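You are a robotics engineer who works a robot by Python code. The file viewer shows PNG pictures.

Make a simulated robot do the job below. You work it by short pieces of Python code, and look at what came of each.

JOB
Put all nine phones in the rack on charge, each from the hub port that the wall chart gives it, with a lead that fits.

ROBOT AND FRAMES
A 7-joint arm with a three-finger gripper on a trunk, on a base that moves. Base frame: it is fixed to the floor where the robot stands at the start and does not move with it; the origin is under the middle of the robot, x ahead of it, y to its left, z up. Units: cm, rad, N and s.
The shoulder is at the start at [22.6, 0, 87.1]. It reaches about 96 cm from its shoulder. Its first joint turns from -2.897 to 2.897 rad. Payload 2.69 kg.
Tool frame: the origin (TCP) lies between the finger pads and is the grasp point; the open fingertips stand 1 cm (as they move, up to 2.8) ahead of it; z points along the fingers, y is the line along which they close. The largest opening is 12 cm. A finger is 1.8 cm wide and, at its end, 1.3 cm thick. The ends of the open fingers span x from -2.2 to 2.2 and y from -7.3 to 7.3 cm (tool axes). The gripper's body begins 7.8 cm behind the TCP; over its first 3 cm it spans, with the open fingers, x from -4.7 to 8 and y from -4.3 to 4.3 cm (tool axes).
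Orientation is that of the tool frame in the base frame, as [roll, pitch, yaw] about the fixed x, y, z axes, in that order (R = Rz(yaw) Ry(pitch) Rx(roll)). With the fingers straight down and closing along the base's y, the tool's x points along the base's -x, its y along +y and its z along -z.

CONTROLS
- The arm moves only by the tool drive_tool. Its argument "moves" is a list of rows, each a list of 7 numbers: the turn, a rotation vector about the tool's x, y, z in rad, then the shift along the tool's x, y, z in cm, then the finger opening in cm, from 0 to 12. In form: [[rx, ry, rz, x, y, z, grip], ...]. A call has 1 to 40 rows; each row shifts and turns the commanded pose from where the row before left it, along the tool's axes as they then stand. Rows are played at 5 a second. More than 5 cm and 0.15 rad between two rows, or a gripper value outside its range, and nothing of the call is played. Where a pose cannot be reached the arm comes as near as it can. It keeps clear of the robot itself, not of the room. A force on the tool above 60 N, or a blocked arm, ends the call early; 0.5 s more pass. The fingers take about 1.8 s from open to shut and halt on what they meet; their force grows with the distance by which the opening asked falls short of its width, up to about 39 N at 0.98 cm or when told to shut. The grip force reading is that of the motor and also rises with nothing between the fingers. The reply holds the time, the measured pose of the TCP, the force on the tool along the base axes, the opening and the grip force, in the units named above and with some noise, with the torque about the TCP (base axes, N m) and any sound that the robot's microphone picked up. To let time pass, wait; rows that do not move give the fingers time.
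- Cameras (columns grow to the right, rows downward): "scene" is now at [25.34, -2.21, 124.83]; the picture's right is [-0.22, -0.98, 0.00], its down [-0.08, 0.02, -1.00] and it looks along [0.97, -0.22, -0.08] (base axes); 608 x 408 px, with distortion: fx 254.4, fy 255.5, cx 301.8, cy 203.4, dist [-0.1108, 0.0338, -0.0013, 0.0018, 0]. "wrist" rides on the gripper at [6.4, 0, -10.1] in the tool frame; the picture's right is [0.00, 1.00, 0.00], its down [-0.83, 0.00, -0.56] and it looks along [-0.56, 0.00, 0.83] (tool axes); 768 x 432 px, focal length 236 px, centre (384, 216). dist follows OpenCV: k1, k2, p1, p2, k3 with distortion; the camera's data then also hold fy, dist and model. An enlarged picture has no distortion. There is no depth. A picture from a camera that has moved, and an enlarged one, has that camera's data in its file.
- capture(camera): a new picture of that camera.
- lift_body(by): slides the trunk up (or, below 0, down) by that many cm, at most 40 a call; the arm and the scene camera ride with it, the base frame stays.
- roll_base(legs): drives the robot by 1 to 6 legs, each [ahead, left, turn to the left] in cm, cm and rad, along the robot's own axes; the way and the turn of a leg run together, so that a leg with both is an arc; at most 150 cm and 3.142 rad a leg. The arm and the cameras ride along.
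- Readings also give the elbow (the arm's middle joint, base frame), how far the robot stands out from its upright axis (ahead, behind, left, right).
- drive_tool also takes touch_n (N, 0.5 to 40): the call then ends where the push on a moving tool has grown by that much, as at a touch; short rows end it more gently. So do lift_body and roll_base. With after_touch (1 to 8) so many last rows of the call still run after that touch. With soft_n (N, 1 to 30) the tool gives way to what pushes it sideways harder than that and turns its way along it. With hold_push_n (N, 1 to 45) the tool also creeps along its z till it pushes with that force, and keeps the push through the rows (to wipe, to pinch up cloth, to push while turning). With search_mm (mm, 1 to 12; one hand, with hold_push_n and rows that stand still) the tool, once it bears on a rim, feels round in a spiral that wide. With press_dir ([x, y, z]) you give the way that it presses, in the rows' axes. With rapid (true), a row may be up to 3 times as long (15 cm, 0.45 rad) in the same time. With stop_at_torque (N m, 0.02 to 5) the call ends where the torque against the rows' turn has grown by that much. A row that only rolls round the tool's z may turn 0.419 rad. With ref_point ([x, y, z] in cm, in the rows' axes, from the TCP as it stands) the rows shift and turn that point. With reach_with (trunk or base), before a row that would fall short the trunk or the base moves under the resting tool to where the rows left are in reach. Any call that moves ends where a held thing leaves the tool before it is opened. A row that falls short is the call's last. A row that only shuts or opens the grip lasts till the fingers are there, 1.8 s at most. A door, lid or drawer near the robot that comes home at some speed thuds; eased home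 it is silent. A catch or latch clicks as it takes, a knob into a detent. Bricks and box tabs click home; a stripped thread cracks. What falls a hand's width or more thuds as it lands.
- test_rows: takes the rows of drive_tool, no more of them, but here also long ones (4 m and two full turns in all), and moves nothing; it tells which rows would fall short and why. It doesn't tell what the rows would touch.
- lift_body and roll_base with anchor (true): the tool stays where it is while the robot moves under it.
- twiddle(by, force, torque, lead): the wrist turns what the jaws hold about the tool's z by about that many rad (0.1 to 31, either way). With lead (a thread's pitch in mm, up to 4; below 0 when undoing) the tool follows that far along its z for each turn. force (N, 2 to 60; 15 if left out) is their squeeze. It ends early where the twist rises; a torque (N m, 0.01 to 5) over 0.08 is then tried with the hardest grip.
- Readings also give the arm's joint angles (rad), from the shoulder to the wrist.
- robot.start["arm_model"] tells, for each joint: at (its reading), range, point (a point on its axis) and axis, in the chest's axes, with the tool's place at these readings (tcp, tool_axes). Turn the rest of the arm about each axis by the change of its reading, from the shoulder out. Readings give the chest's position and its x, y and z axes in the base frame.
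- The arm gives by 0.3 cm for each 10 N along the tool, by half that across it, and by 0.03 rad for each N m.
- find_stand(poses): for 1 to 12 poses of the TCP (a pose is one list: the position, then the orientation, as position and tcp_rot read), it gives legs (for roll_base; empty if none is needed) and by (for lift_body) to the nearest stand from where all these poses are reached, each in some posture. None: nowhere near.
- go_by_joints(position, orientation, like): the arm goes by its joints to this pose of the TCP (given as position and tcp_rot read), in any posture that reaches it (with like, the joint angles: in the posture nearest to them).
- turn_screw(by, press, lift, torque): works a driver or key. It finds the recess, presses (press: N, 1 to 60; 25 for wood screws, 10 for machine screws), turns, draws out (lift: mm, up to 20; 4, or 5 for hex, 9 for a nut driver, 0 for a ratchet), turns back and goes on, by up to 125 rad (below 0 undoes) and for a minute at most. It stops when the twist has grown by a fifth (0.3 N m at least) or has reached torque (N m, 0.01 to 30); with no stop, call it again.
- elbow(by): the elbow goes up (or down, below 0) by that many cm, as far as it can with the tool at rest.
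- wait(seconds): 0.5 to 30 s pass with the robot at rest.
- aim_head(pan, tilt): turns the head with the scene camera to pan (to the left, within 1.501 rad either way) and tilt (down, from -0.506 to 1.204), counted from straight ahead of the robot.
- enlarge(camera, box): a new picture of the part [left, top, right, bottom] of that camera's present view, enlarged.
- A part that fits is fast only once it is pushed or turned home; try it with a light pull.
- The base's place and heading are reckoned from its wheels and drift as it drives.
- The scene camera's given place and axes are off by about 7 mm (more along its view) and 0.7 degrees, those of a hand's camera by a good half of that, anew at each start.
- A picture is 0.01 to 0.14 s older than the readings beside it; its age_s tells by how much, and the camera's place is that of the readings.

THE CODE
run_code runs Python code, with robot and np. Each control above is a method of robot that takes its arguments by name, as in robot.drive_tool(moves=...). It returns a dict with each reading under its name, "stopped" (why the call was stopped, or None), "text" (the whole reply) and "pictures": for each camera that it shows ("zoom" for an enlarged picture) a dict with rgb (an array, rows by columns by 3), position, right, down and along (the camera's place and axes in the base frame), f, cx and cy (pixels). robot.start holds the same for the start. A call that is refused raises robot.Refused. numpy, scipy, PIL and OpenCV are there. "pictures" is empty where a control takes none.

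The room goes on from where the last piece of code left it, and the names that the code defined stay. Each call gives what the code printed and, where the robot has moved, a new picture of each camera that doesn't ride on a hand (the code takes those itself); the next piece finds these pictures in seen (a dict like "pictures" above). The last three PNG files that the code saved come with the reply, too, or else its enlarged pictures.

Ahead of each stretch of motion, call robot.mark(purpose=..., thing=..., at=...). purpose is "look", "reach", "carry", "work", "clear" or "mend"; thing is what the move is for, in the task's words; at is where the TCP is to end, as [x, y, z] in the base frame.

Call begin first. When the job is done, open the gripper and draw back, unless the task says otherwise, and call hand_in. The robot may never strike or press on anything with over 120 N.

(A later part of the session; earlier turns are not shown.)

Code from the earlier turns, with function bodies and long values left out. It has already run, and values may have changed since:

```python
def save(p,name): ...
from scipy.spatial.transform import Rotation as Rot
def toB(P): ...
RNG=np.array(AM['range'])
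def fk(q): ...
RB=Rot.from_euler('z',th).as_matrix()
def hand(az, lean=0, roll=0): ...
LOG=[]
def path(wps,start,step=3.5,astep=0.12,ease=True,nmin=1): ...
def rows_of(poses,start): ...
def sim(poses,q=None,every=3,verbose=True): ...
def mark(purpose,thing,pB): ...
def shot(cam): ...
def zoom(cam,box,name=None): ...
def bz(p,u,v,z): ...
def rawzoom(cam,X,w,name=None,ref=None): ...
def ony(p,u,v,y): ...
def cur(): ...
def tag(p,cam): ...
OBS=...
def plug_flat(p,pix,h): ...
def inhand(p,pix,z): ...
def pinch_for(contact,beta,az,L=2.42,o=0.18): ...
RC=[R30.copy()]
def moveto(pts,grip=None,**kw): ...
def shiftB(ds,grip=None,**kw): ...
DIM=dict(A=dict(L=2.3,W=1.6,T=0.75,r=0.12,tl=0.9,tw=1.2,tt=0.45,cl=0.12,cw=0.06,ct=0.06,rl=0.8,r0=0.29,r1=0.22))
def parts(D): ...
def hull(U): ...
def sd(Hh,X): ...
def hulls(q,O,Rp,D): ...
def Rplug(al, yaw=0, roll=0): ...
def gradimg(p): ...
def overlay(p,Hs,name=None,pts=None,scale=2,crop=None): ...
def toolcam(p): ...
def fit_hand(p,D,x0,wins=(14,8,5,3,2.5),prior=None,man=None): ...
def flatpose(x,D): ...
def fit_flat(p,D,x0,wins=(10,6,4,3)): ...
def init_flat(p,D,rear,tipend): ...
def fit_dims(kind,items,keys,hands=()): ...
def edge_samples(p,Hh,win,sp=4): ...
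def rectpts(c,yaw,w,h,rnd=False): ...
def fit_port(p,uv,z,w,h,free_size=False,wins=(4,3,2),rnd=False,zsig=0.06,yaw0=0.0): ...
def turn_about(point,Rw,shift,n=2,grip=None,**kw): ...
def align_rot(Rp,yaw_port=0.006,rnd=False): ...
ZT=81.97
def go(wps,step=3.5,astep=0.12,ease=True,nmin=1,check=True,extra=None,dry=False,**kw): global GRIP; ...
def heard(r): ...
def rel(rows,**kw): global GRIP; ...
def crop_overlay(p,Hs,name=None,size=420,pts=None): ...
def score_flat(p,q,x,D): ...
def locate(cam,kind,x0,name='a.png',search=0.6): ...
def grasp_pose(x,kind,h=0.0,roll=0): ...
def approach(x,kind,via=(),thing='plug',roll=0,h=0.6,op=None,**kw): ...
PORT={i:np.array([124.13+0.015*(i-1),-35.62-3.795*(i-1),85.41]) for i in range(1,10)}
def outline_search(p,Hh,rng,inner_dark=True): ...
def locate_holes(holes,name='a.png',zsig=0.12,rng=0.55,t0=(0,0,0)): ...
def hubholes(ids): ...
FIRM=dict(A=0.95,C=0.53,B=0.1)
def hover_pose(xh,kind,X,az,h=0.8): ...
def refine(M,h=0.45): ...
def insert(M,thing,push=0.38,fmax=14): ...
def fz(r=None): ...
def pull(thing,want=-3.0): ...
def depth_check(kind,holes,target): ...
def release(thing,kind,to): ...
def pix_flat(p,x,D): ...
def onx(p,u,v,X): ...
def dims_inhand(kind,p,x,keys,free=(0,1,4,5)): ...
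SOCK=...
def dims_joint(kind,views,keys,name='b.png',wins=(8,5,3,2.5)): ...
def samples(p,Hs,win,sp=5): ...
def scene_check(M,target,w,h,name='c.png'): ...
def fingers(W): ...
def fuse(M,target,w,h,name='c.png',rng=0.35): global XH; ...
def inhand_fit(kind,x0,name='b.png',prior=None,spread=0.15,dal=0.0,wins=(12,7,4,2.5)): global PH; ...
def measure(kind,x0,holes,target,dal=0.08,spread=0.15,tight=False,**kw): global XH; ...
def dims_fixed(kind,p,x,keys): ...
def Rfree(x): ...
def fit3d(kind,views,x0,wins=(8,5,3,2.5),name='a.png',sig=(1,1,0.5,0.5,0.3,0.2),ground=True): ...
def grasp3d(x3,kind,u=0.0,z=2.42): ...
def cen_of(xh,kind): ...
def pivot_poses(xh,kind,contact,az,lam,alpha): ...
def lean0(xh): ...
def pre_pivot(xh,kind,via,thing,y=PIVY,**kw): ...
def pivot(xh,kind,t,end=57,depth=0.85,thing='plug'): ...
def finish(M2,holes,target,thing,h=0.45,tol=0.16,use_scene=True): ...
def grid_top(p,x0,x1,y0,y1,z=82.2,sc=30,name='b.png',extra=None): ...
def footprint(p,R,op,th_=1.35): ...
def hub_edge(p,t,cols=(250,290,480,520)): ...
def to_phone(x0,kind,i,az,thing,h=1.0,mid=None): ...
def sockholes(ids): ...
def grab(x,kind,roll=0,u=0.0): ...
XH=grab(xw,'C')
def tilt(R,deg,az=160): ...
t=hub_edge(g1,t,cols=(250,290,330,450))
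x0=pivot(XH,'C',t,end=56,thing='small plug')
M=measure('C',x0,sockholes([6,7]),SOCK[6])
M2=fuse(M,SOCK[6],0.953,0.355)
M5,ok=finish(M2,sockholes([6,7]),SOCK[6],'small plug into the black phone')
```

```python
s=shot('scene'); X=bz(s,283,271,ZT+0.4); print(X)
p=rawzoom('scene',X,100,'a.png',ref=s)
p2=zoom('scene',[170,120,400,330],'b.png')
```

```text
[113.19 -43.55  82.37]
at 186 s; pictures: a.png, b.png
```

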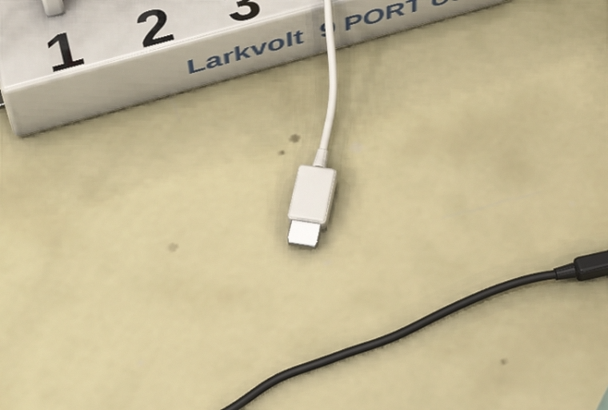

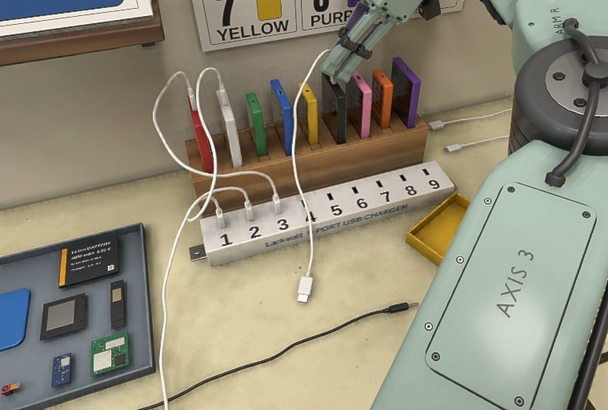

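```python
x0=init_flat(p,DIM['A'],(322,149),(303,245)); print(x0,np.degrees(x0[2]))
xw,pp=locate('scene','A',x0,'a.png')
x3=fit3d('A',[(pp,np.zeros(3))],[xw[0],xw[1],ZT+0.4,xw[2],0.05,0],name='b.png')
pg,Rg=grasp_pose(xw,'A'); print(pg)
print(OBS)
```

```text
[np.float64(112.27273108830498), np.float64(-43.322394327633624), np.float64(2.6798686670340013)] 153.54516427039798
scene A [112.25 -43.28] 152.9 res 0.78 scores [45, 45, 45, 45, 45, 45, 44]
3d [112.24 -43.26  82.44] [152.34   0.93  -8.37] 0.85
[114.36 -44.36  84.82]
{'shelf': ([120.0, -34.85, 114.3], [141, 30, 116.2]), 'wall': ([140.3, -130, 0], [150, 60, 250]), 'wallR': ([0, -130, 0], [150, -116.8, 250]), 'bench': ([93.8, -117, 76], [141, 11, 82]), 'tbl2': ([0, -117, 76], [93.8, -66, 82]), 'drawers': ([55, -117, 81], [88, -100, 95]), 'phones': ([130.1, -66.7, 81], [137.4, -35, 97.8]), 'rack': ([129, -68.8, 81], [138, -32.8, 89.8]), 'hub': ([120.5, -68.6, 81], [126.3, -32.9, 85.45]), 'poster0': ([121.3, -33.5, 116], [141, 30, 121]), 'poster1': ([123.2, -33.5, 121], [141, 30, 126]), 'poster2': ([125.1, -33.5, 126], [141, 30, 131]), 'poster3': ([127.0, -33.5, 131], [141, 30, 136]), 'poster4': ([128.9, -33.5, 136], [141, 30, 141]), 'poster5': ([130.8, -33.5, 141], [141, 30, 146]), 'poster6': ([132.7, -33.5, 146], [141, 30, 151]), 'poster7': ([134.6, -33.5, 151], [141, 30, 156])}
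at 186 s; pictures: a.png, b.png
```

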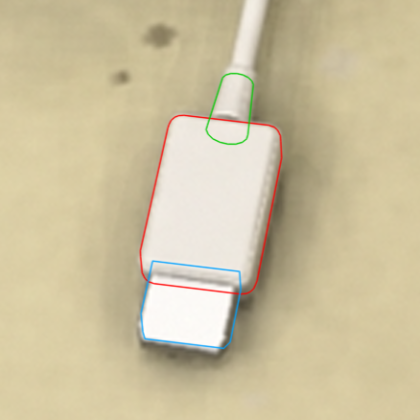

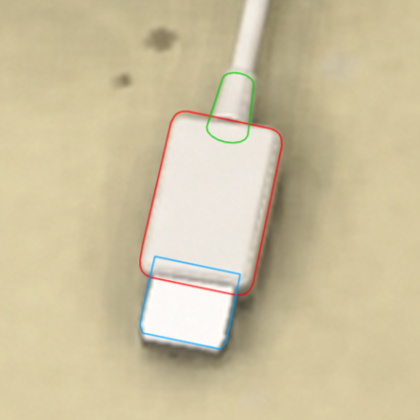

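```python
az=np.degrees(xw[2]); pg,Rg=grasp_pose(xw,'A',0.6)
P0,R0=cur(); via0=[(P0-R0[:,2]*3.5+[0,0,0.5],R0)]
mid=[([124,-59,105],hand(-60,20),3.0),([114,-56,101],hand(10,4)),([112.5,-48.5,95],hand(100,0))]
ps=go(via0+mid+[(pg+[0,0,4.5],Rg),(pg,Rg)],dry=True); q,w=sim(ps)
```

```text
rows 41 sim [ 1.39  1.45 -1.34  2.24 -1.52  1.83 -1.83] (1.7, 'wrist', 'wall', 1) | every row is in reach
0 [133.81 -56.45 103.32] [ 1.    1.9  -1.62  0.79 -0.66  1.85  1.54] elb [100.15 -60.09 114.49] 0.0 (2.0, 'body', 'wall')
3 [130.26 -58.62 105.13] [ 1.02  1.96 -1.62  0.82 -0.74  1.96  1.3 ] elb [ 99.02 -59.95 116.67] 0.0 (3.3, 'wrist', 'wall')
6 [123.69 -59.   104.98] [ 1.23  2.04 -1.56  1.2  -0.83  1.91  1.09] elb [ 92.6  -62.35 119.41] 0.0 (8.2, 'wrist', 'wall')
9 [119.87 -58.59 104.31] [ 1.36  2.04 -1.47  1.41 -0.9   1.89  0.83] elb [ 88.78 -63.72 119.66] 0.0 (10.7, 'body', 'wall')
12 [116.63 -57.68 103.05] [ 1.47  2.01 -1.37  1.63 -0.98  1.86  0.59] elb [ 85.26 -64.94 119.06] 0.0 (13.2, 'body', 'wall')
15 [114.49 -56.54 101.62] [ 1.55  1.96 -1.29  1.81 -1.07  1.83  0.34] elb [ 82.69 -65.99 117.67] 0.0 (14.2, 'body', 'phones')
18 [113.69 -55.34 100.35] [ 1.57  1.89 -1.23  1.92 -1.13  1.82  0.08] elb [ 81.95 -66.86 115.72] 0.0 (14.1, 'body', 'phones')
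21 [113.18 -53.79  99.12] [ 1.56  1.83 -1.2   1.99 -1.17  1.83 -0.2 ] elb [ 82.22 -67.54 113.62] 0.0 (12.6, 'body', 'shelf')
24 [112.81 -51.99  97.83] [ 1.54  1.77 -1.18  2.06 -1.21  1.85 -0.47] elb [ 82.81 -68.06 111.48] 0.0 (10.9, 'body', 'shelf')
27 [112.57 -50.13  96.44] [ 1.52  1.7  -1.16  2.12 -1.24  1.86 -0.75] elb [ 83.68 -68.4  109.28] 0.0 (10.5, 'body', 'shelf')
30 [112.5 -48.4  94.9] [ 1.49  1.64 -1.16  2.17 -1.27  1.86 -1.04] elb [ 84.72 -68.56 107.05] 0.0 (10.9, 'wrist', 'shelf')
33 [113.17 -46.41  93.57] [ 1.43  1.6  -1.17  2.19 -1.31  1.88 -1.33] elb [ 86.83 -68.29 105.46] 0.0 (8.9, 'wrist', 'shelf')
36 [114.14 -44.7   91.72] [ 1.37  1.55 -1.2   2.2  -1.37  1.88 -1.63] elb [ 88.86 -67.84 103.69] 0.0 (7.0, 'wrist', 'shelf')
39 [114.36 -44.36  86.45] [ 1.38  1.46 -1.31  2.24 -1.5   1.84 -1.83] elb [ 88.59 -67.8  100.22] 0.0 (7.4, 'wrist', 'shelf')
40 [114.36 -44.36  85.42] [ 1.39  1.45 -1.34  2.24 -1.52  1.83 -1.83] elb [ 88.42 -67.8   99.65] 0.0 (7.8, 'wrist', 'shelf')
at 186 s; pictures: scene
```

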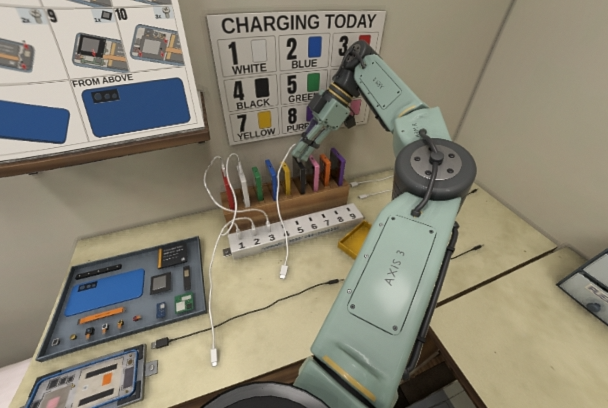

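```python
via=release('small plug in the black phone','C',[124,-59,105])
xw=approach(xw,'A',via+mid,'wide plug of the black phone\'s lead',astep=0.135)
w=shot('wrist'); save(w,'b.png')
```

```text
t 186.5 pB [133.87 -55.49 101.89] x [-0.01 -0.81 -0.59] z [-0.    0.59 -0.81] F [ 0.29 -0.29  0.1 ] T [-0.01  0.01  0.02] open 2.5 gf 0.1 stop None
   q [ 1.03  1.88 -1.62  0.88 -0.66  1.79  1.56] elbow [ 99.46 -60.84 113.84] chestz 103.18
rows 37 sim [ 1.39  1.45 -1.34  2.24 -1.52  1.83 -1.83] (1.6, 'wrist', 'wall', 1) | every row is in reach
t 194.4 pB [114.27 -44.33  85.29] x [-0.89  0.46  0.  ] z [-0.  0. -1.] F [ 0.24 -0.38 -0.4 ] T [0.01 0.02 0.01] open 2.9 gf 0.0 stop None
   q [ 1.42  1.6  -1.42  2.24 -1.45  1.68 -1.84] elbow [ 87.6  -68.26 104.9 ] chestz 103.15
wrist A [112.37 -43.07] 151.2 res 0.75 scores [164, 164, 164, 164, 104, 103, 39]
at 194 s; pictures: scene, a.png, b.png
```

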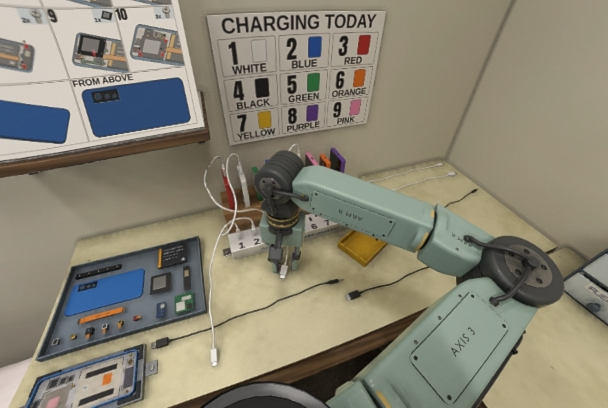

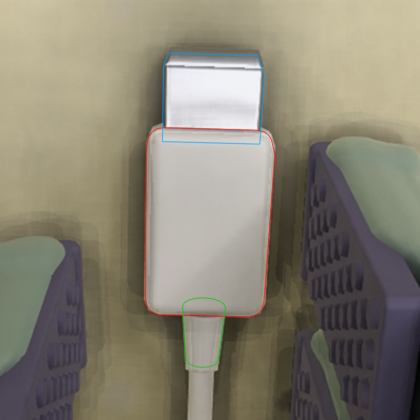

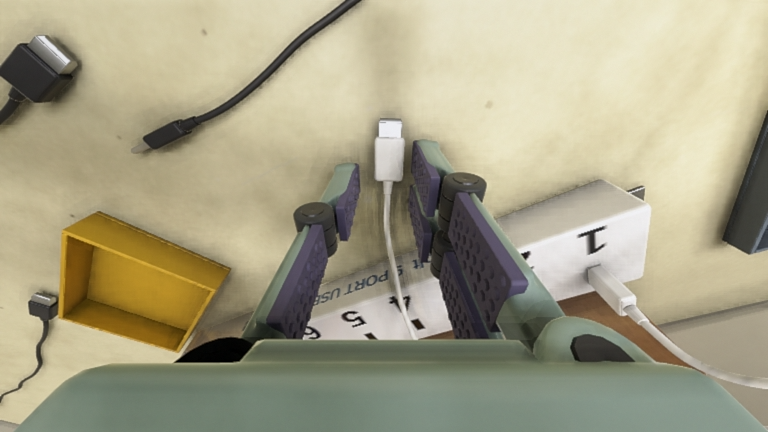

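```python
xw2,pw=locate('wrist','A',xw,'a.png')
x3=fit3d('A',[(pw,np.zeros(3))],[xw2[0],xw2[1],ZT+0.4,xw2[2],0.05,0],name='b.png')
rawzoom('scene',np.r_[xw2[:2],ZT+1],100,'c.png');
```

```text
wrist A [112.37 -43.07] 151.2 res 0.79 scores [166, 166, 166, 165, 165, 165, 105]
3d [112.39 -43.07  82.39] [151.2   -1.83  -0.93] 0.94
at 194 s; pictures: a.png, b.png, c.png
```

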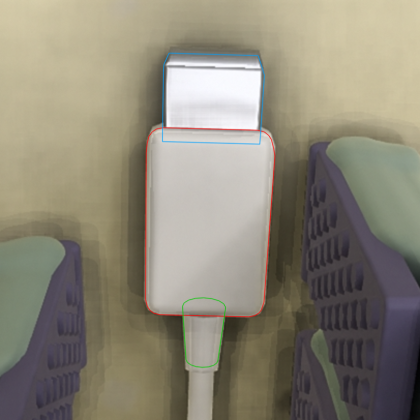

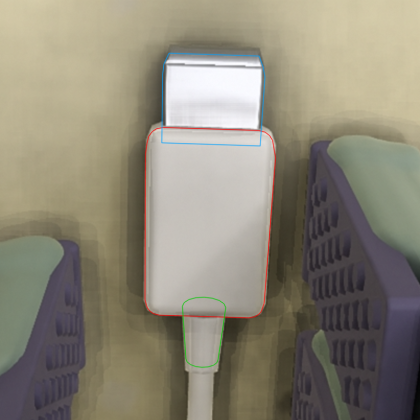

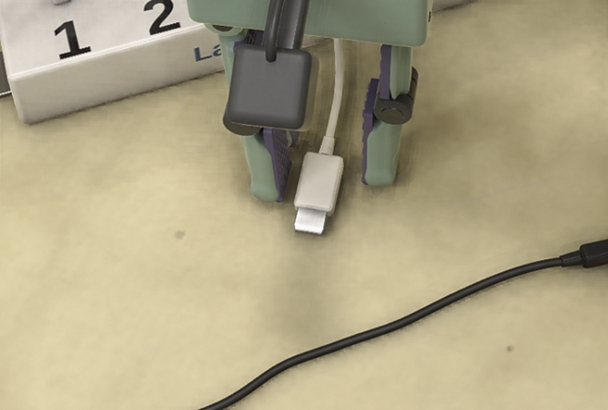

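```python
XH=grab(xw2,'A')
```

```text
grab corr [-0.11  0.19 -0.  ] 0.47 [ 0.   -0.    1.61]
t 197.6 pB [114.46 -44.19  84.83] x [-0.88  0.48  0.  ] z [-0.  0. -1.] F [ 0.41  0.11 -0.1 ] T [ 0.01  0.   -0.01] open 1.61 gf 9.3 stop None
   q [ 1.41  1.59 -1.43  2.24 -1.46  1.67 -1.81] elbow [ 87.62 -67.87 104.56] chestz 103.15
in hand A [2.46 0.01 2.46] [ 0.04 -0.24  0.05] res 0.54 [(113, 0.0), (111, 0.0), (102, 4.4)]
at 198 s; pictures: scene, b.png
```

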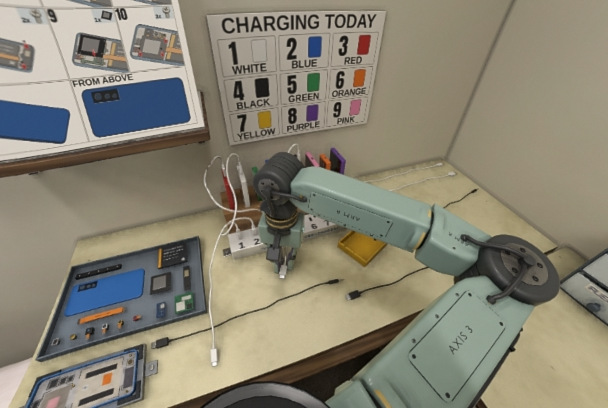

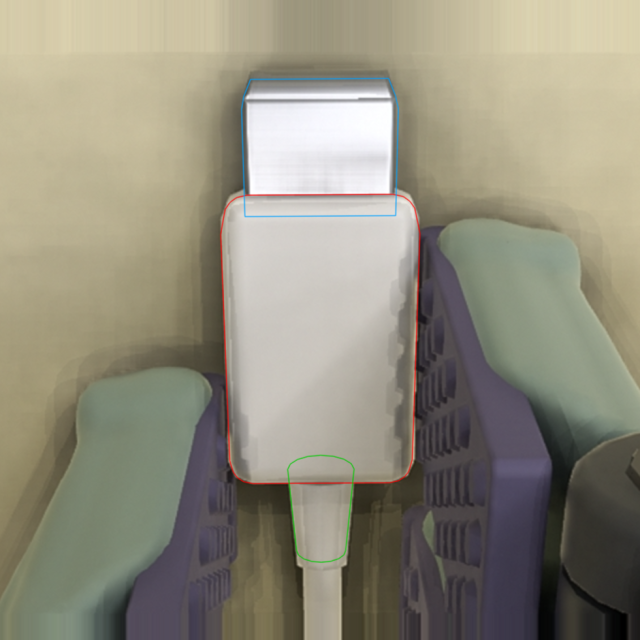

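```python
for r in LOG:
    if r['time']<60: continue
    P=toB(r['position']); R=RB.T@Rot.from_euler('xyz',r['tcp_rot']).as_matrix()
    print(r['time'],P.round(1),'az',round(np.degrees(np.arctan2(R[1,0],R[0,0]))),'lean',round(np.degrees(np.arcsin(-R[2,0]))),r['opening'],(RB.T@np.array(r['wrist_force'])).round(1),'snap' if 'snap' in r['text'] else '')
```

```text
61.2 [117.6 -52.7  87.6] az 0 lean 14 1.61 [-0.4  0.  -0.6] 
63.4 [118.8 -52.7  89.1] az 0 lean 2 1.61 [-3.1 -0.1 -0.3] 
67.5 [124.2 -40.4  91.4] az -90 lean 31 1.61 [-0.3  0.2  0. ] 
68.6 [124.3 -40.   91. ] az -91 lean 25 1.61 [-0.1 -0.1  0.9] 
70.9 [124.3 -39.9  89.4] az -91 lean 25 1.61 [-2.2  1.9  8.5] snap
71.8 [124.3 -39.9  89.4] az -91 lean 25 1.61 [0.5 1.8 1.8] 
72.7 [124.3 -39.9  89.4] az -91 lean 25 1.61 [-1.1  1.2 -2. ] 
73.7 [124.4 -39.9  89.6] az -91 lean 25 2.92 [-0.3 -0.9  0. ] 
80.3 [104.8 -71.7  85.2] az 88 lean 0 2.64 [-0.6  0.4 -0.3] 
83.2 [104.9 -71.5  84.7] az 89 lean 0 1.22 [-0.8 -0.1  0.8] 
88.5 [117.9 -49.1  87.7] az 0 lean 14 1.22 [ 0.7 -0.5 -0.2] 
91.2 [118.5 -49.   89. ] az 0 lean 2 1.22 [-3.   0.4  0.5] 
95.6 [134.  -36.7 103.9] az -90 lean 35 1.24 [ 0.4  0.6 -0.9] 
96.4 [133.6 -36.4 103. ] az -91 lean 36 1.24 [0.  0.  0.2] 
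97.4 [133.6 -36.7 102.8] az -91 lean 38 1.24 [-0.1  0.2  0.1] 
99.6 [133.7 -36.7 101.9] az -91 lean 38 1.24 [1.3 0.6 8.4] snap
100.5 [133.9 -36.6 101.9] az -92 lean 38 1.24 [-0.4 -0.6 -2.7] 
101.5 [133.9 -36.6 101.9] az -92 lean 38 2.52 [-0.2 -0.5  0. ] 
104.8 [118.  -43.6  88.2] az -129 lean 0 2.47 [-3.  -2.1  9.1] 
105.8 [117.8 -43.3  88.2] az -129 lean 0 2.29 [ 0.5 -0.1  0.4] 
107.5 [117.5 -43.   86.4] az -118 lean 0 2.29 [-0.4  0.  -0.5] 
109.7 [117.7 -43.2  85.1] az -118 lean 0 1.6 [-0.2 -0.3 -0.2] 
114.3 [117.1 -42.6  87.7] az -1 lean 7 1.6 [-0.5  0.8 -0.3] 
116.6 [118.3 -42.8  89. ] az 0 lean 3 1.6 [-4.2 -0.6  1.5] 
120.5 [124.2 -44.   91.3] az -90 lean 33 1.6 [-0.4  0.  -0.6] 
121.4 [124.2 -43.8  90.9] az -91 lean 31 1.6 [ 0.5  0.1 -0.5] 
123.6 [124.3 -43.9  89.5] az -91 lean 31 1.6 [-0.1  1.   9.7] snap
124.7 [124.3 -43.8  89.5] az -91 lean 31 1.6 [ 0.4  1.7 -2.6] 
125.7 [124.3 -43.9  89.6] az -91 lean 31 2.92 [ 0.8  0.3 -0.5] 
128.4 [101.6 -47.1  91.6] az -120 lean 0 2.18 [-0.1 -0.8 -0.5] 
129.7 [101.7 -47.   85.7] az -120 lean 0 2.15 [ 0.7 -0.2 -0.1] 
132.6 [103.6 -45.4  84.9] az -128 lean 0 2.2 [ 0.2  0.1 -0.3] 
133.6 [104.5 -44.3  84.9] az -128 lean 0 2.15 [-0.4 -0.9  0.1] 
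134.9 [104.8 -43.8  84.9] az -127 lean 0 1.2 [0.6 0.7 0.4] 
136.2 [104.8 -43.8  90.5] az -127 lean 0 1.2 [ 0.4  0.5 -0.4] 
141.0 [117.4 -47.5  87.7] az 0 lean 14 1.2 [-0.1  0.2 -0.1] 
143.3 [118.9 -47.4  89. ] az 0 lean 2 1.2 [-2.4  0.8 -1. ] 
147.7 [133.9 -40.5 103.4] az -90 lean 34 1.2 [0.1 0.4 0.2] 
148.9 [133.7 -40.  103.1] az -91 lean 31 1.2 [-0.3  0.5 -0.8] 
151.1 [133.7 -40.  101.8] az -91 lean 31 1.2 [ 2.4 -0.4  8.3] snap
152.0 [133.6 -40.  101.9] az -91 lean 31 1.2 [-0.3 -0.4 -2.7] 
153.0 [133.7 -40.  101.9] az -91 lean 31 2.51 [ 0.5 -0.7 -0.4] 
154.8 [128.  -52.  106.8] az -70 lean 24 2.51 [ 0.4 -0.   0. ] 
160.7 [125.5 -77.4  85.3] az 87 lean 0 2.51 [0.6 0.1 0.5] 
163.7 [125.8 -77.4  84.8] az 88 lean 0 1.19 [-0.1 -0.2  0. ] 
169.0 [110.7 -41.9 125. ] az 6 lean -44 1.19 [-0.9 -0.7  0.2] 
172.8 [117.5 -55.   87.6] az 0 lean 14 1.19 [ 1.4  0.4 -0.1] 
176.5 [118.6 -54.9  89.1] az 0 lean 3 1.19 [-3.2  0.4  0.6] 
180.7 [133.9 -55.9 103.7] az -90 lean 34 1.19 [ 0.1 -0.1 -0.5] 
182.4 [133.7 -55.6 102.9] az -91 lean 36 1.19 [-0.4 -0.  -1.3] 
184.6 [133.8 -55.6 101.8] az -91 lean 37 1.19 [ 0.2 -0.2  8.8] snap
185.5 [133.9 -55.6 101.8] az -91 lean 36 1.19 [-0.7  0.3 -2.4] 
186.5 [133.9 -55.6 101.8] az -91 lean 36 2.5 [ 0.3 -0.3  0.1] 
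194.4 [114.3 -44.5  85.3] az 153 lean 0 2.9 [ 0.2 -0.4 -0.4] 
197.6 [114.5 -44.2  84.8] az 151 lean 0 1.61 [ 0.4  0.1 -0.1]
at 198 s; pictures: none, as the robot has not moved
```

```python
print(RNG)
P0,R0=cur()
def tr(wps):
    ps=path([(np.array(p,float),R,1.3) for p,R in wps],(P0,R0,1.3),4,0.4,False); rows=rows_of(ps,(P0,R0)); q,w=sim(ps,verbose=False)
    return len(rows),q.round(2),robot.test_rows(moves=rows)['text']
for pos in ([115,-47,85.2],[115,-51,85.2]):
    for a in (200,207,214,222):
        print(pos,a,tr([(pos,hand(a))]))
    for a in (-125,-133,-141,-150):
        print(pos,a,tr([(np.array(pos)+[0,0,6],hand(60)),(np.array(pos)+[0,0,6],hand(-40)),(np.array(pos)+[0,0,6],hand(a)),(pos,hand(a))]))
```

```text
[[-2.86  2.86]
 [-1.15  2.16]
 [-2.57  2.57]
 [ 0.03  2.57]
 [-2.86  2.86]
 [-2.01  2.01]
 [-3.    3.  ]]
[115, -47, 85.2] 200 (3, array([ 1.45,  1.56, -1.4 ,  2.2 , -1.48,  1.71, -2.75]), 'every row is in reach')
[115, -47, 85.2] 207 (3, array([ 1.45,  1.56, -1.4 ,  2.2 , -1.48,  1.72, -2.87]), 'every row is in reach')
[115, -47, 85.2] 214 (3, array([ 1.45,  1.55, -1.4 ,  2.2 , -1.49,  1.72, -2.99]), 'every row is in reach')
[115, -47, 85.2] 222 (4, array([ 1.42,  1.42, -1.33,  2.2 , -1.55,  1.85, -3.  ]), 'would fall short: row 4 (row 4: joint 7 at its end (1 is at the shoulder); short by 0.3 cm and 0.105 rad; another posture of the arm reaches the last pose; with reach_with the robot looks for a place from which the rows are in reach)')
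[115, -47, 85.2] -125 (14, array([ 1.46,  2.13, -1.7 ,  2.2 , -1.16,  1.16,  2.78]), 'every row is in reach')
[115, -47, 85.2] -133 (14, array([ 1.46,  2.13, -1.7 ,  2.2 , -1.16,  1.16,  2.92]), 'every row is in reach')
[115, -47, 85.2] -141 (15, array([ 1.45,  2.16, -1.73,  2.2 , -1.12,  1.11,  3.  ]), "would fall short: row 14, 15 (row 14: the arm would meet the robot's body; short by 1.3 cm and 0.087 rad; another posture of the arm reaches the last pose; with reach_with the robot looks for a place from which the rows are in reach)")
[115, -47, 85.2] -150 (15, array([ 1.44,  2.16, -1.78,  2.2 , -1.07,  1.04,  3.  ]), "would fall short: row 13, 14, 15 (row 13: the arm would meet the robot's body; short by 0.0 cm and 0.07 rad; another posture of the arm reaches the last pose; with reach_with the robot looks for a place from which the rows are in reach)")
[115, -51, 85.2] 200 (3, array([ 1.52,  1.55, -1.4 ,  2.14, -1.49,  1.72, -2.87]), 'every row is in reach')
[115, -51, 85.2] 207 (3, array([ 1.51,  1.55, -1.4 ,  2.14, -1.5 ,  1.72, -2.99]), 'every row is in reach')
[115, -51, 85.2] 214 (3, array([ 1.49,  1.45, -1.34,  2.14, -1.55,  1.83, -3.  ]), 'would fall short: row 3 (row 3: joint 7 at its end (1 is at the shoulder); short by 0.5 cm and 0.087 rad; another posture of the arm reaches the last pose; with reach_with the robot looks for a place from which the rows are in reach)')
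[115, -51, 85.2] 222 (4, array([ 1.49,  1.42, -1.33,  2.14, -1.57,  1.86, -3.  ]), 'would fall short: row 4 (row 4: joint 7 at its end (1 is at the shoulder); short by 1.1 cm and 0.209 rad; another posture of the arm reaches the last pose; with reach_with the robot looks for a place from which the rows are in reach)')
[115, -51, 85.2] -125 (14, array([ 1.52,  2.13, -1.73,  2.14, -1.15,  1.16,  2.66]), 'every row is in reach')
[115, -51, 85.2] -133 (14, array([ 1.52,  2.13, -1.73,  2.14, -1.15,  1.16,  2.8 ]), 'every row is in reach')
[115, -51, 85.2] -141 (15, array([ 1.52,  2.13, -1.73,  2.14, -1.15,  1.16,  2.94]), 'every row is in reach')
[115, -51, 85.2] -150 (15, array([ 1.5 ,  2.16, -1.77,  2.14, -1.1 ,  1.1 ,  3.  ]), "would fall short: row 14, 15 (row 14: the arm would meet the robot's body; short by 1.6 cm and 0.14 rad; another posture of the arm reaches the last pose; with reach_with the robot looks for a place from which the rows are in reach)")
at 198 s; pictures: scene
```

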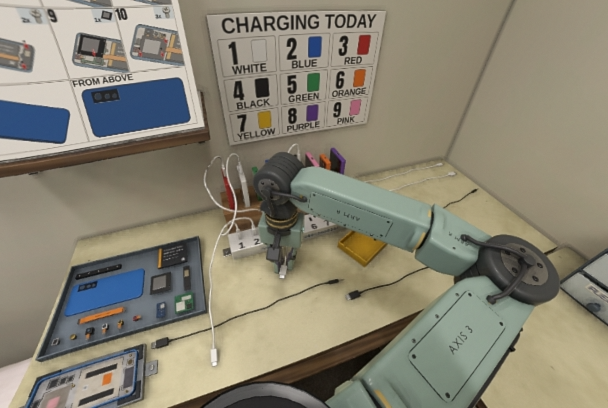

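```python
P0,R0=cur(); pd=np.array([114.8,-48.3,84.9]); mark('carry','wide plug, turned to the wrist\'s stop',pd)
go([([114.6,-45.8,85.7],hand(178)),(pd,hand(210))],astep=0.14)
P0,R0=cur(); mark('clear','wide plug',P0+[0,0,6]); rel([[0,0,0,0,0,0,2.9]])
xw,pw=locate('wrist','A',[*(P0+R0[:,0]*2.46)[:2],np.radians(210)],'a.png'); save(shot('wrist'),'b.png')
```

```text
rows 10 sim [ 1.48  1.54 -1.4   2.19 -1.5   1.72 -2.96] (7.3, 'body', 'hub', 9) | every row is in reach
t 200.0 pB [114.78 -48.36  84.95] x [-0.87 -0.5  -0.  ] z [ 0.  0. -1.] F [-0.12  0.19 -0.3 ] T [ 0.02 -0.    0.  ] open 1.61 gf 9.5 stop None
   q [ 1.48  1.55 -1.41  2.19 -1.49  1.71 -2.96] elbow [ 85.39 -68.71 103.06] chestz 103.15
t 200.5 pB [114.78 -48.38  84.94] x [-0.87 -0.5  -0.  ] z [ 0.  0. -1.] F [-0.41  0.48  0.3 ] T [ 0.02 -0.01  0.02] open 2.85 gf 0.1 stop None
   q [ 1.48  1.55 -1.41  2.19 -1.49  1.71 -2.96] elbow [ 85.51 -68.9  102.79] chestz 103.15
wrist A [112.49 -49.59] 202.2 res 0.83 scores [155, 155, 153, 83, 82, 60, 46]
at 201 s; pictures: scene, a.png, b.png
```

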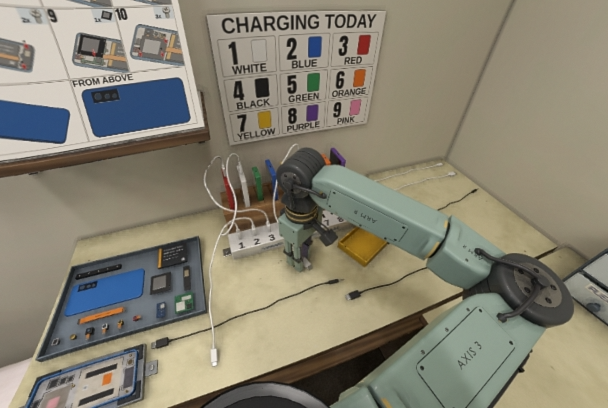

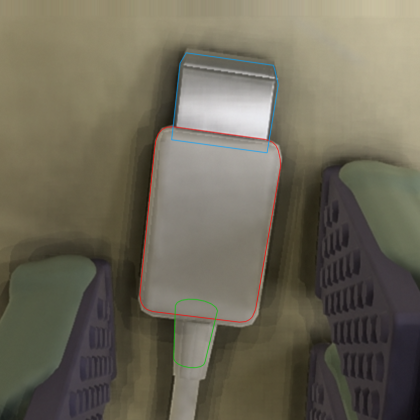

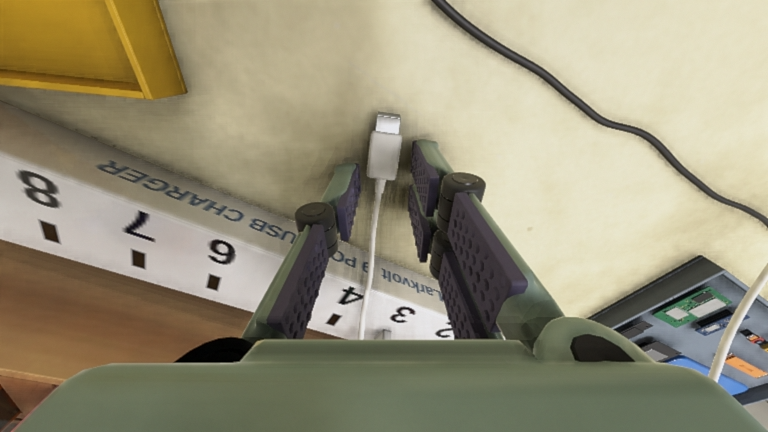

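```python
x3=fit3d('A',[(pw,np.zeros(3))],[xw[0],xw[1],ZT+0.45,xw[2],0.12,0],name='b.png')
P0,R0=cur(); aT=-138.
rear=x3[:3]-Rfree(x3)[:,0]*2.1; RT=hand(aT); pT=np.r_[rear[:2]-RT[:2,0]*0.35,85.45]; print(pT)
mark('reach','wide plug, from the other side of the wrist\'s stop',pT-[0,0,0.6])
tot=np.radians(210-aT); op=3.4
def spin_rows(P0,R0,pT,tot,op,up=3.8):
    rows=[]; R=R0.copy(); 
    def add(rz,w):
        nonlocal R
        rows.append([0,0,rz,*(R.T@np.array(w,float)),op]); R=R@Rot.from_euler('z',rz).as_matrix()
    d=pT-P0; sg=np.sign(tot)
    add(0,[0,0,up*0.4]); add(0.14*sg,[d[0],d[1],up*0.6]); rest=abs(tot)-0.28; n=int(np.ceil((rest-0.56)/0.41))
    for a in [0.28]+[(rest-0.56)/n]*n+[0.28]: add(a*sg,[0,0,0])
    add(0.14*sg,[0,0,(d[2]-up)*0.45]); add(0,[0,0,(d[2]-up)*0.4]); add(0,[0,0,(d[2]-up)*0.15])
    return rows,R
rows,Re=spin_rows(P0,hand(210),pT,tot,op); print(len(rows),np.abs(Re-RT).max(),robot.test_rows(moves=[[float(x) for x in r] for r in rows])['text'])
```

```text
3d [112.45 -49.62  82.35] [202.15  13.83   0.04] 0.27
[114.6  -48.61  85.45]
20 1.3322676295501878e-15 would fall short: row 19, 20 (row 19: the arm would meet the robot's body; short by 1.2 cm and 0.0 rad; another posture of the arm reaches the last pose; with reach_with the robot looks for a place from which the rows are in reach)
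at 201 s; pictures: scene, b.png
```

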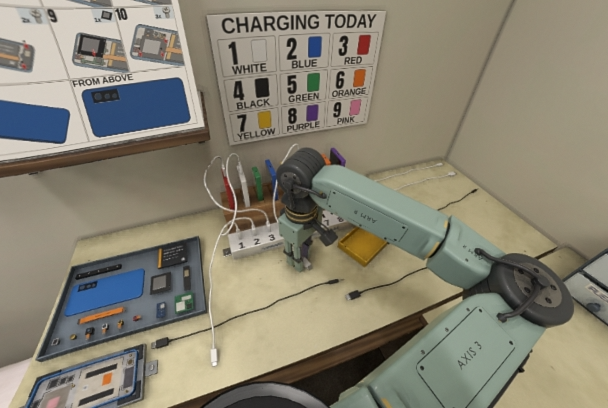

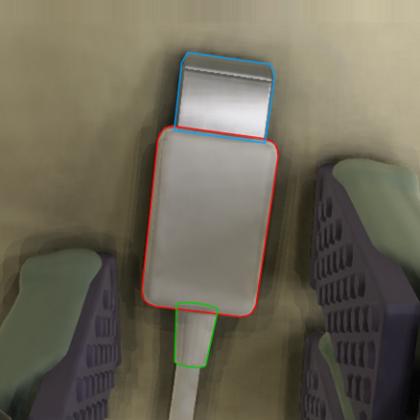

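```python
for aT in (-137,-136,-135,-134,-132):
    RT=hand(aT); pT=np.r_[rear[:2]-RT[:2,0]*0.35,85.15]
    rows,Re=spin_rows(P0,hand(210),pT,np.radians(210-aT),op); print(aT,robot.test_rows(moves=[[float(x) for x in r] for r in rows])['text'][:120])
```

```text
-137 every row is in reach
-136 every row is in reach
-135 every row is in reach
-134 every row is in reach
-132 every row is in reach
at 201 s; pictures: scene
```

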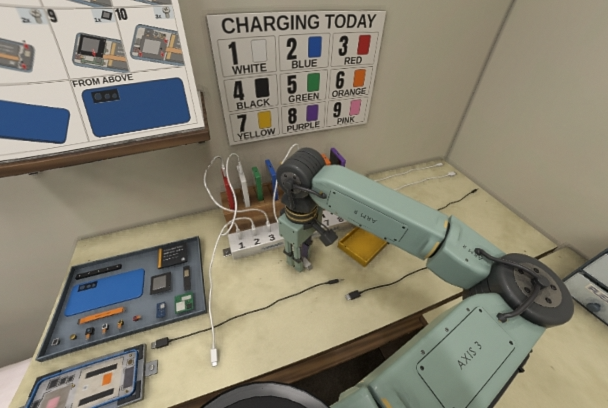

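```python
aT=-135.; RT=hand(aT); pT=np.r_[rear[:2]-RT[:2,0]*0.35+RT[:2,1]*0.25,85.25]
rows,Re=spin_rows(P0,hand(210),pT,np.radians(210-aT),3.7)
r=rel(rows); RC[0]=RT.copy()
w=shot('wrist'); pw=rawzoom('wrist',x3[:3]-Rfree(x3)[:,0]*1.1,200,'c.png',ref=w)
x3b=fit3d('A',[(pw,np.zeros(3))],x3,wins=(14,8,5,3,2.5),name='b.png')
P1,R1=cur(); print('in tool',R1.T@(x3b[:3]-P1), R1.T@(x3b[:3]-Rfree(x3b)[:,0]*1.97-P1))
```

```text
t 205.1 pB [114.58 -48.37  85.31] x [-0.7  -0.71  0.  ] z [ 0. -0. -1.] F [ 0.52 -0.31 -0.5 ] T [ 0.03  0.01 -0.04] open 3.65 gf 0.1 stop None
   q [ 1.51  1.92 -1.59  2.2  -1.3   1.35  3.  ] elbow [ 84.13 -66.72 115.5 ] chestz 103.22
3d [112.54 -49.69  82.36] [201.01  14.45  -3.61] 0.25
in tool [2.37 0.54 2.94] [ 0.63 -0.25  2.45]
at 205 s; pictures: scene, c.png, b.png
```

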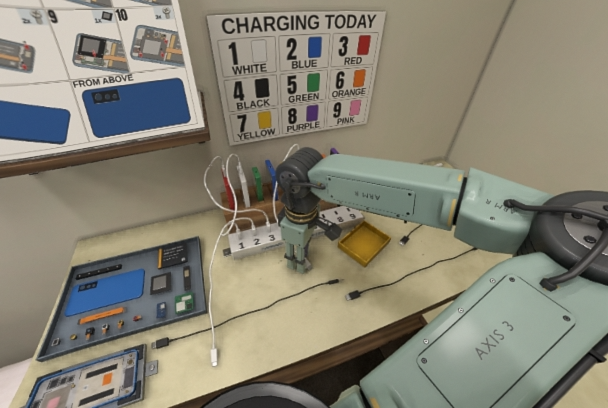

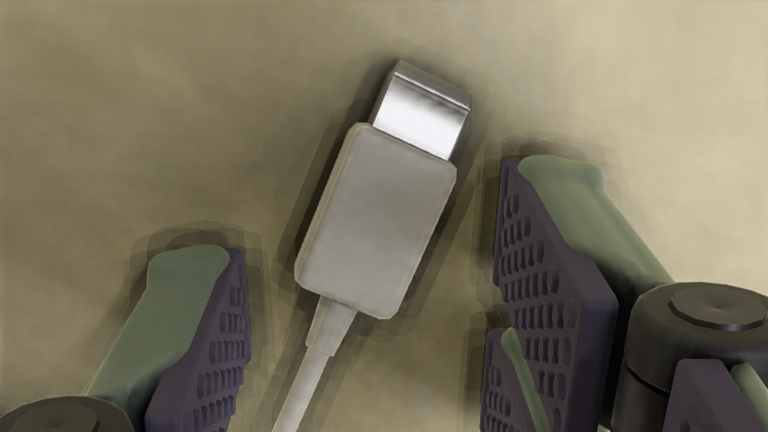

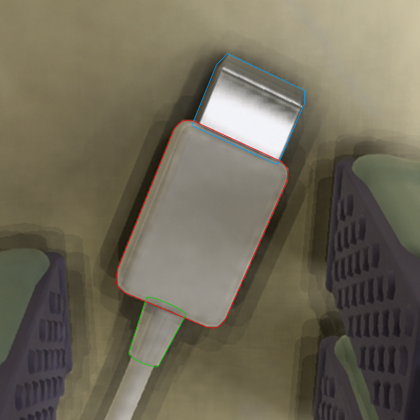

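```python
r=rel([[0,0,0,0.3,-0.05,0.03,3.0],[0,0,0,0.05,0,0,2.4],[0,0,0,0,0,0,1.8],[0,0,0,0,0,0,1.3],[0,0,0,0,0,0,1.3]])
XH=inhand_fit('A',[2.3,0,2.9,np.radians(14),0,0],dal=0.08)
```

```text
t 206.5 pB [114.2  -48.64  85.26] x [-0.7  -0.71 -0.  ] z [ 0. -0. -1.] F [-0.    0.58  0.1 ] T [ 0.   -0.01  0.03] open 1.83 gf 0.3 stop stopped in row 3: the held thing left the tool; the commanded pose is now the measured one
   q [ 1.52  1.92 -1.59  2.2  -1.3   1.35  2.99] elbow [ 83.6  -66.82 115.61] chestz 103.22
in hand A [2.   0.13 2.88] [11.06  5.62 -0.02] res 0.23 [(150, 11.1), (149, 11.2), (145, 16.6), (93, 20.1), (92, 20.8), (92, 21.3)]
at 207 s; pictures: scene, b.png
```

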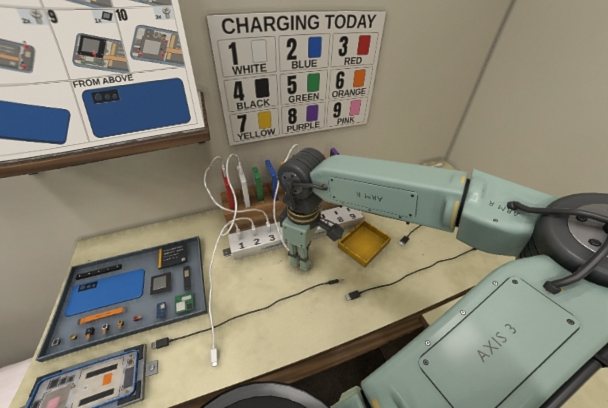

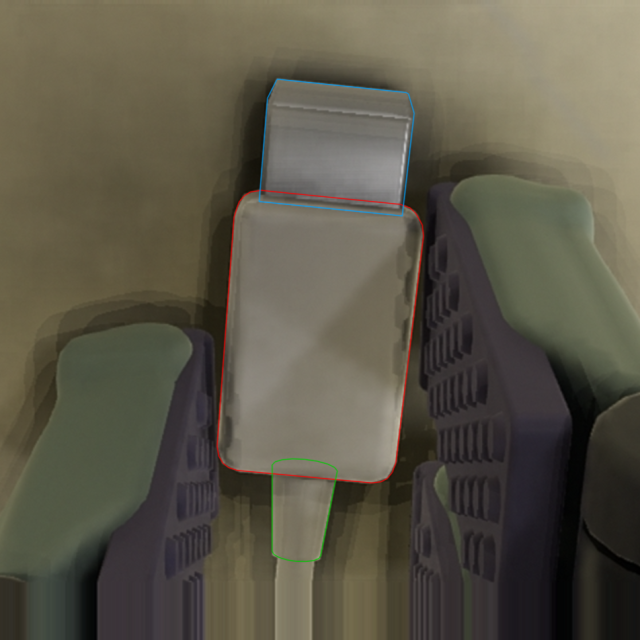

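```python
r=rel([[0,0,0,-0.3,0.05,0,1.85],[0,0,0,0,0,0,1.85],[0,0,0,0,0,0,1.3],[0,0,0,0,0,0,1.3]])
XH=inhand_fit('A',[2.25,0,2.9,np.radians(12),0,0],dal=0.08)
```

```text
t 207.8 pB [114.37 -48.51  85.25] x [-0.7  -0.71 -0.  ] z [ 0. -0. -1.] F [-0.24  0.38 -0.3 ] T [-0.01  0.02  0.  ] open 1.62 gf 8.7 stop None
   q [ 1.51  1.92 -1.59  2.2  -1.3   1.35  3.  ] elbow [ 84.27 -66.69 115.67] chestz 103.22
in hand A [2.06 0.01 2.9 ] [10.36 -0.02  0.2 ] res 0.27 [(154, 10.4), (154, 10.4), (154, 10.5), (154, 10.7), (149, 13.5), (121, 18.7)]
at 208 s; pictures: scene, b.png
```

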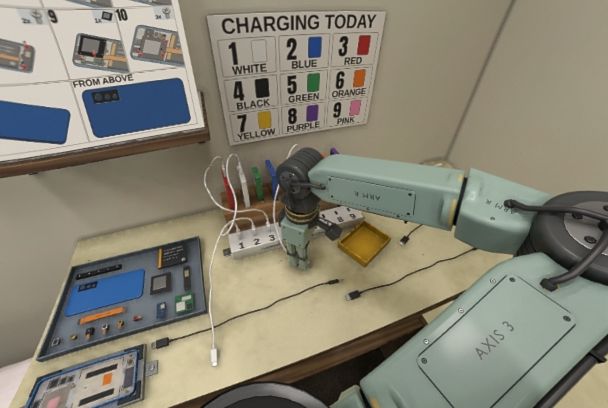

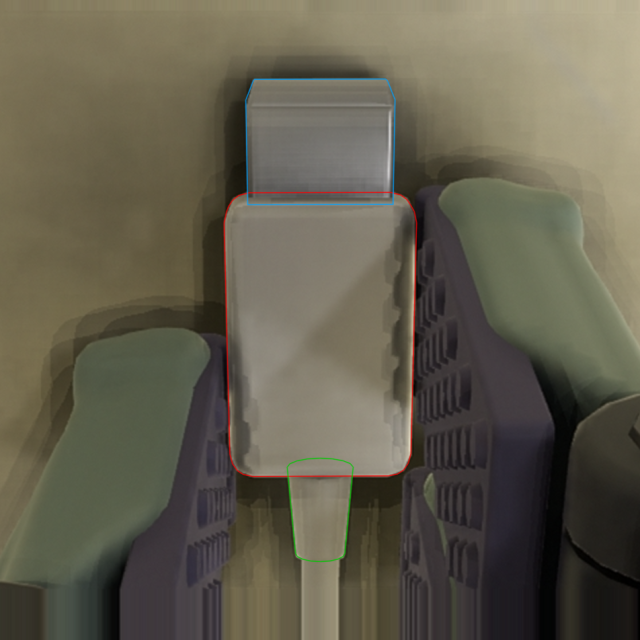

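```python
pre_pivot(XH,'A',[([114.3,-49,88.0],hand(-110)),([114.8,-51,89.6],hand(-45,3))],'wide plug to port 4',y=-52.0)
t,yw,mid=locate_holes(hubholes([5,6])); g1=zoom('wrist',[234,0,534,220],'b.png'); t=hub_edge(g1,t); print(t); XH=inhand_fit('A',XH,name='c.png',dal=0.06)
```

```text
rows 23 sim [ 1.39  1.7  -1.45  1.93 -1.33  1.77  0.55] (2.3, 'body', 'phones', 22) | every row is in reach
t 212.9 pB [117.44 -51.8   87.76] x [ 0.99 -0.   -0.15] z [-0.15  0.   -0.99] F [-0.02  0.36 -0.1 ] T [-0.02 -0.03  0.03] open 1.62 gf 8.8 stop None
   q [ 1.39  1.75 -1.49  1.93 -1.29  1.72  0.55] elbow [ 88.47 -67.46 109.9 ] chestz 102.95
holes offset [-0.15  0.02 -0.18] yaw 0.02 size 0.001 res 0.06 each [array([-0.13,  0.01]), array([-0.12,  0.06])]
edge X [120.33 120.32 120.33 120.32] expected 120.31816990682336
[-0.08  0.02 -0.18]
in hand A [2.05 0.02 2.92] [ 8.44  0.32 -0.13] res 0.28 [(137, 8.4), (137, 8.3), (131, 7.3), (131, 7.1), (130, 6.9), (122, 12.1)]
at 213 s; pictures: scene, a.png, b.png, c.png
```

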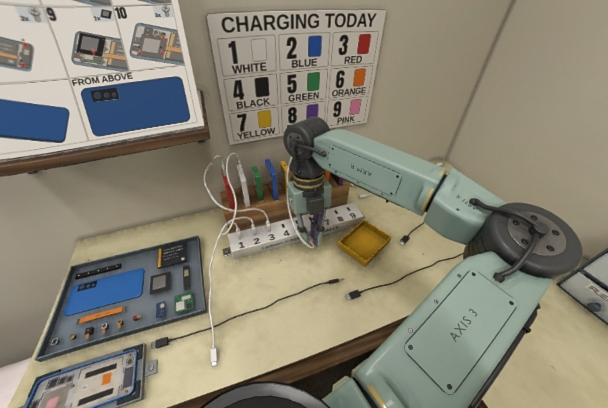

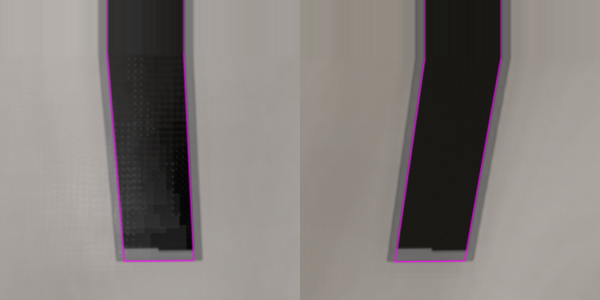

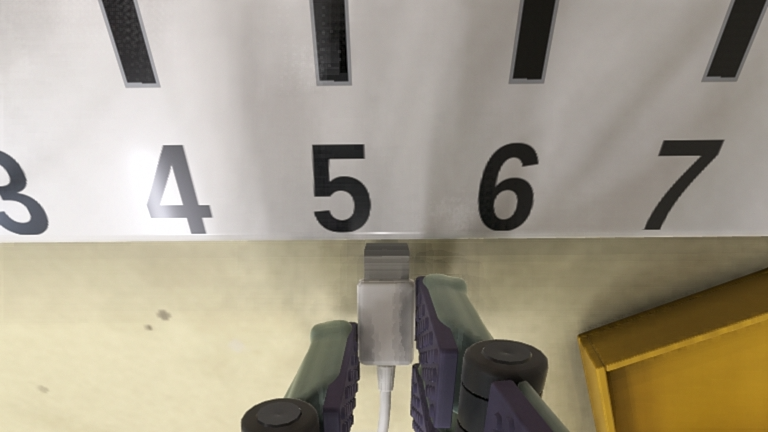

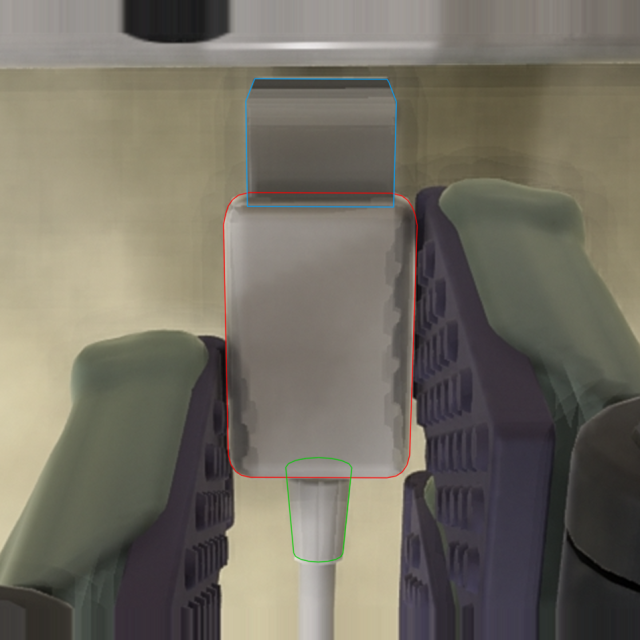

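```python
XH[3]=np.radians(10.2); XH[4:]=0
x0=pivot(XH,'A',t,end=60,thing='wide plug')
def to_hub(x0,i,thing,h=0.9,az=-90,mid=None,**kw):
    p,R=hover_pose(x0,'A',PORT[i],az,h); P0,R0=cur(); mark('carry',thing,p); ln=90-np.degrees(x0[3])
    w=[(P0+[-0.25,0,1.7],R0)]+(mid or [([120.8,P0[1]*0.5+p[1]*0.5,92.8],hand(az*0.55,ln*0.4))])+[(p+[-0.5,0,0.9],hand(az*0.955,ln*0.95),FIRM['A']),(p,R)]
    return go(w,**kw)
to_hub(x0,4,'wide plug to port 4')
M=measure('A',x0,hubholes([4,5]),PORT[4]); M2=fuse(M,PORT[4],1.325,0.565)
```

```text
t 215.2 pB [118.74 -51.95  89.24] x [ 1.    0.   -0.04] z [-0.04  0.   -1.  ] F [-3.67  0.08  1.3 ] T [0.05 0.14 0.05] open 1.62 gf 9.2 stop None
   q [ 1.42  1.75 -1.44  1.96 -1.33  1.66  0.55] elbow [ 87.13 -67.61 109.74] chestz 102.95
rows 17 sim [ 1.38  1.76 -1.52  1.68 -0.87  1.44  1.84] (1.5, 'body', 'phones', 15) | every row is in reach
t 218.9 pB [124.25 -47.86  91.23] x [ 0.   -0.86 -0.5 ] z [ 0.    0.5  -0.86] F [ 0.51  0.28 -1.2 ] T [-0.02 -0.03  0.03] open 1.62 gf 22.4 stop None
   q [ 1.38  1.77 -1.53  1.68 -0.86  1.43  1.84] elbow [ 89.09 -66.78 110.22] chestz 102.95
in hand A [ 1.15 -0.04  4.04] [58.81 -2.02  0.58] res 0.33 [(141, 58.8), (141, 58.8), (141, 58.8), (141, 58.8), (141, 58.8), (92, 45.1)]
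holes offset [-0.02  0.23  0.05] yaw 0.05 size 0.002 res 0.14 each [array([-0.03,  0.26]), array([-0.01,  0.26])]
tip->hole [-0.18  0.07 -0.8 ] turn [0.99 2.2  0.7 ]
depth shift -0.07 [(-0.34, 0.026), (-0.31, 0.028), (-0.09, 0.105), (-0.07, 0.105)] scene hole-map [-0.01 -0.02  0.  ] tip->hole [-0.18  0.12 -0.85]
at 219 s; pictures: scene, b.png, a.png, c.png
```

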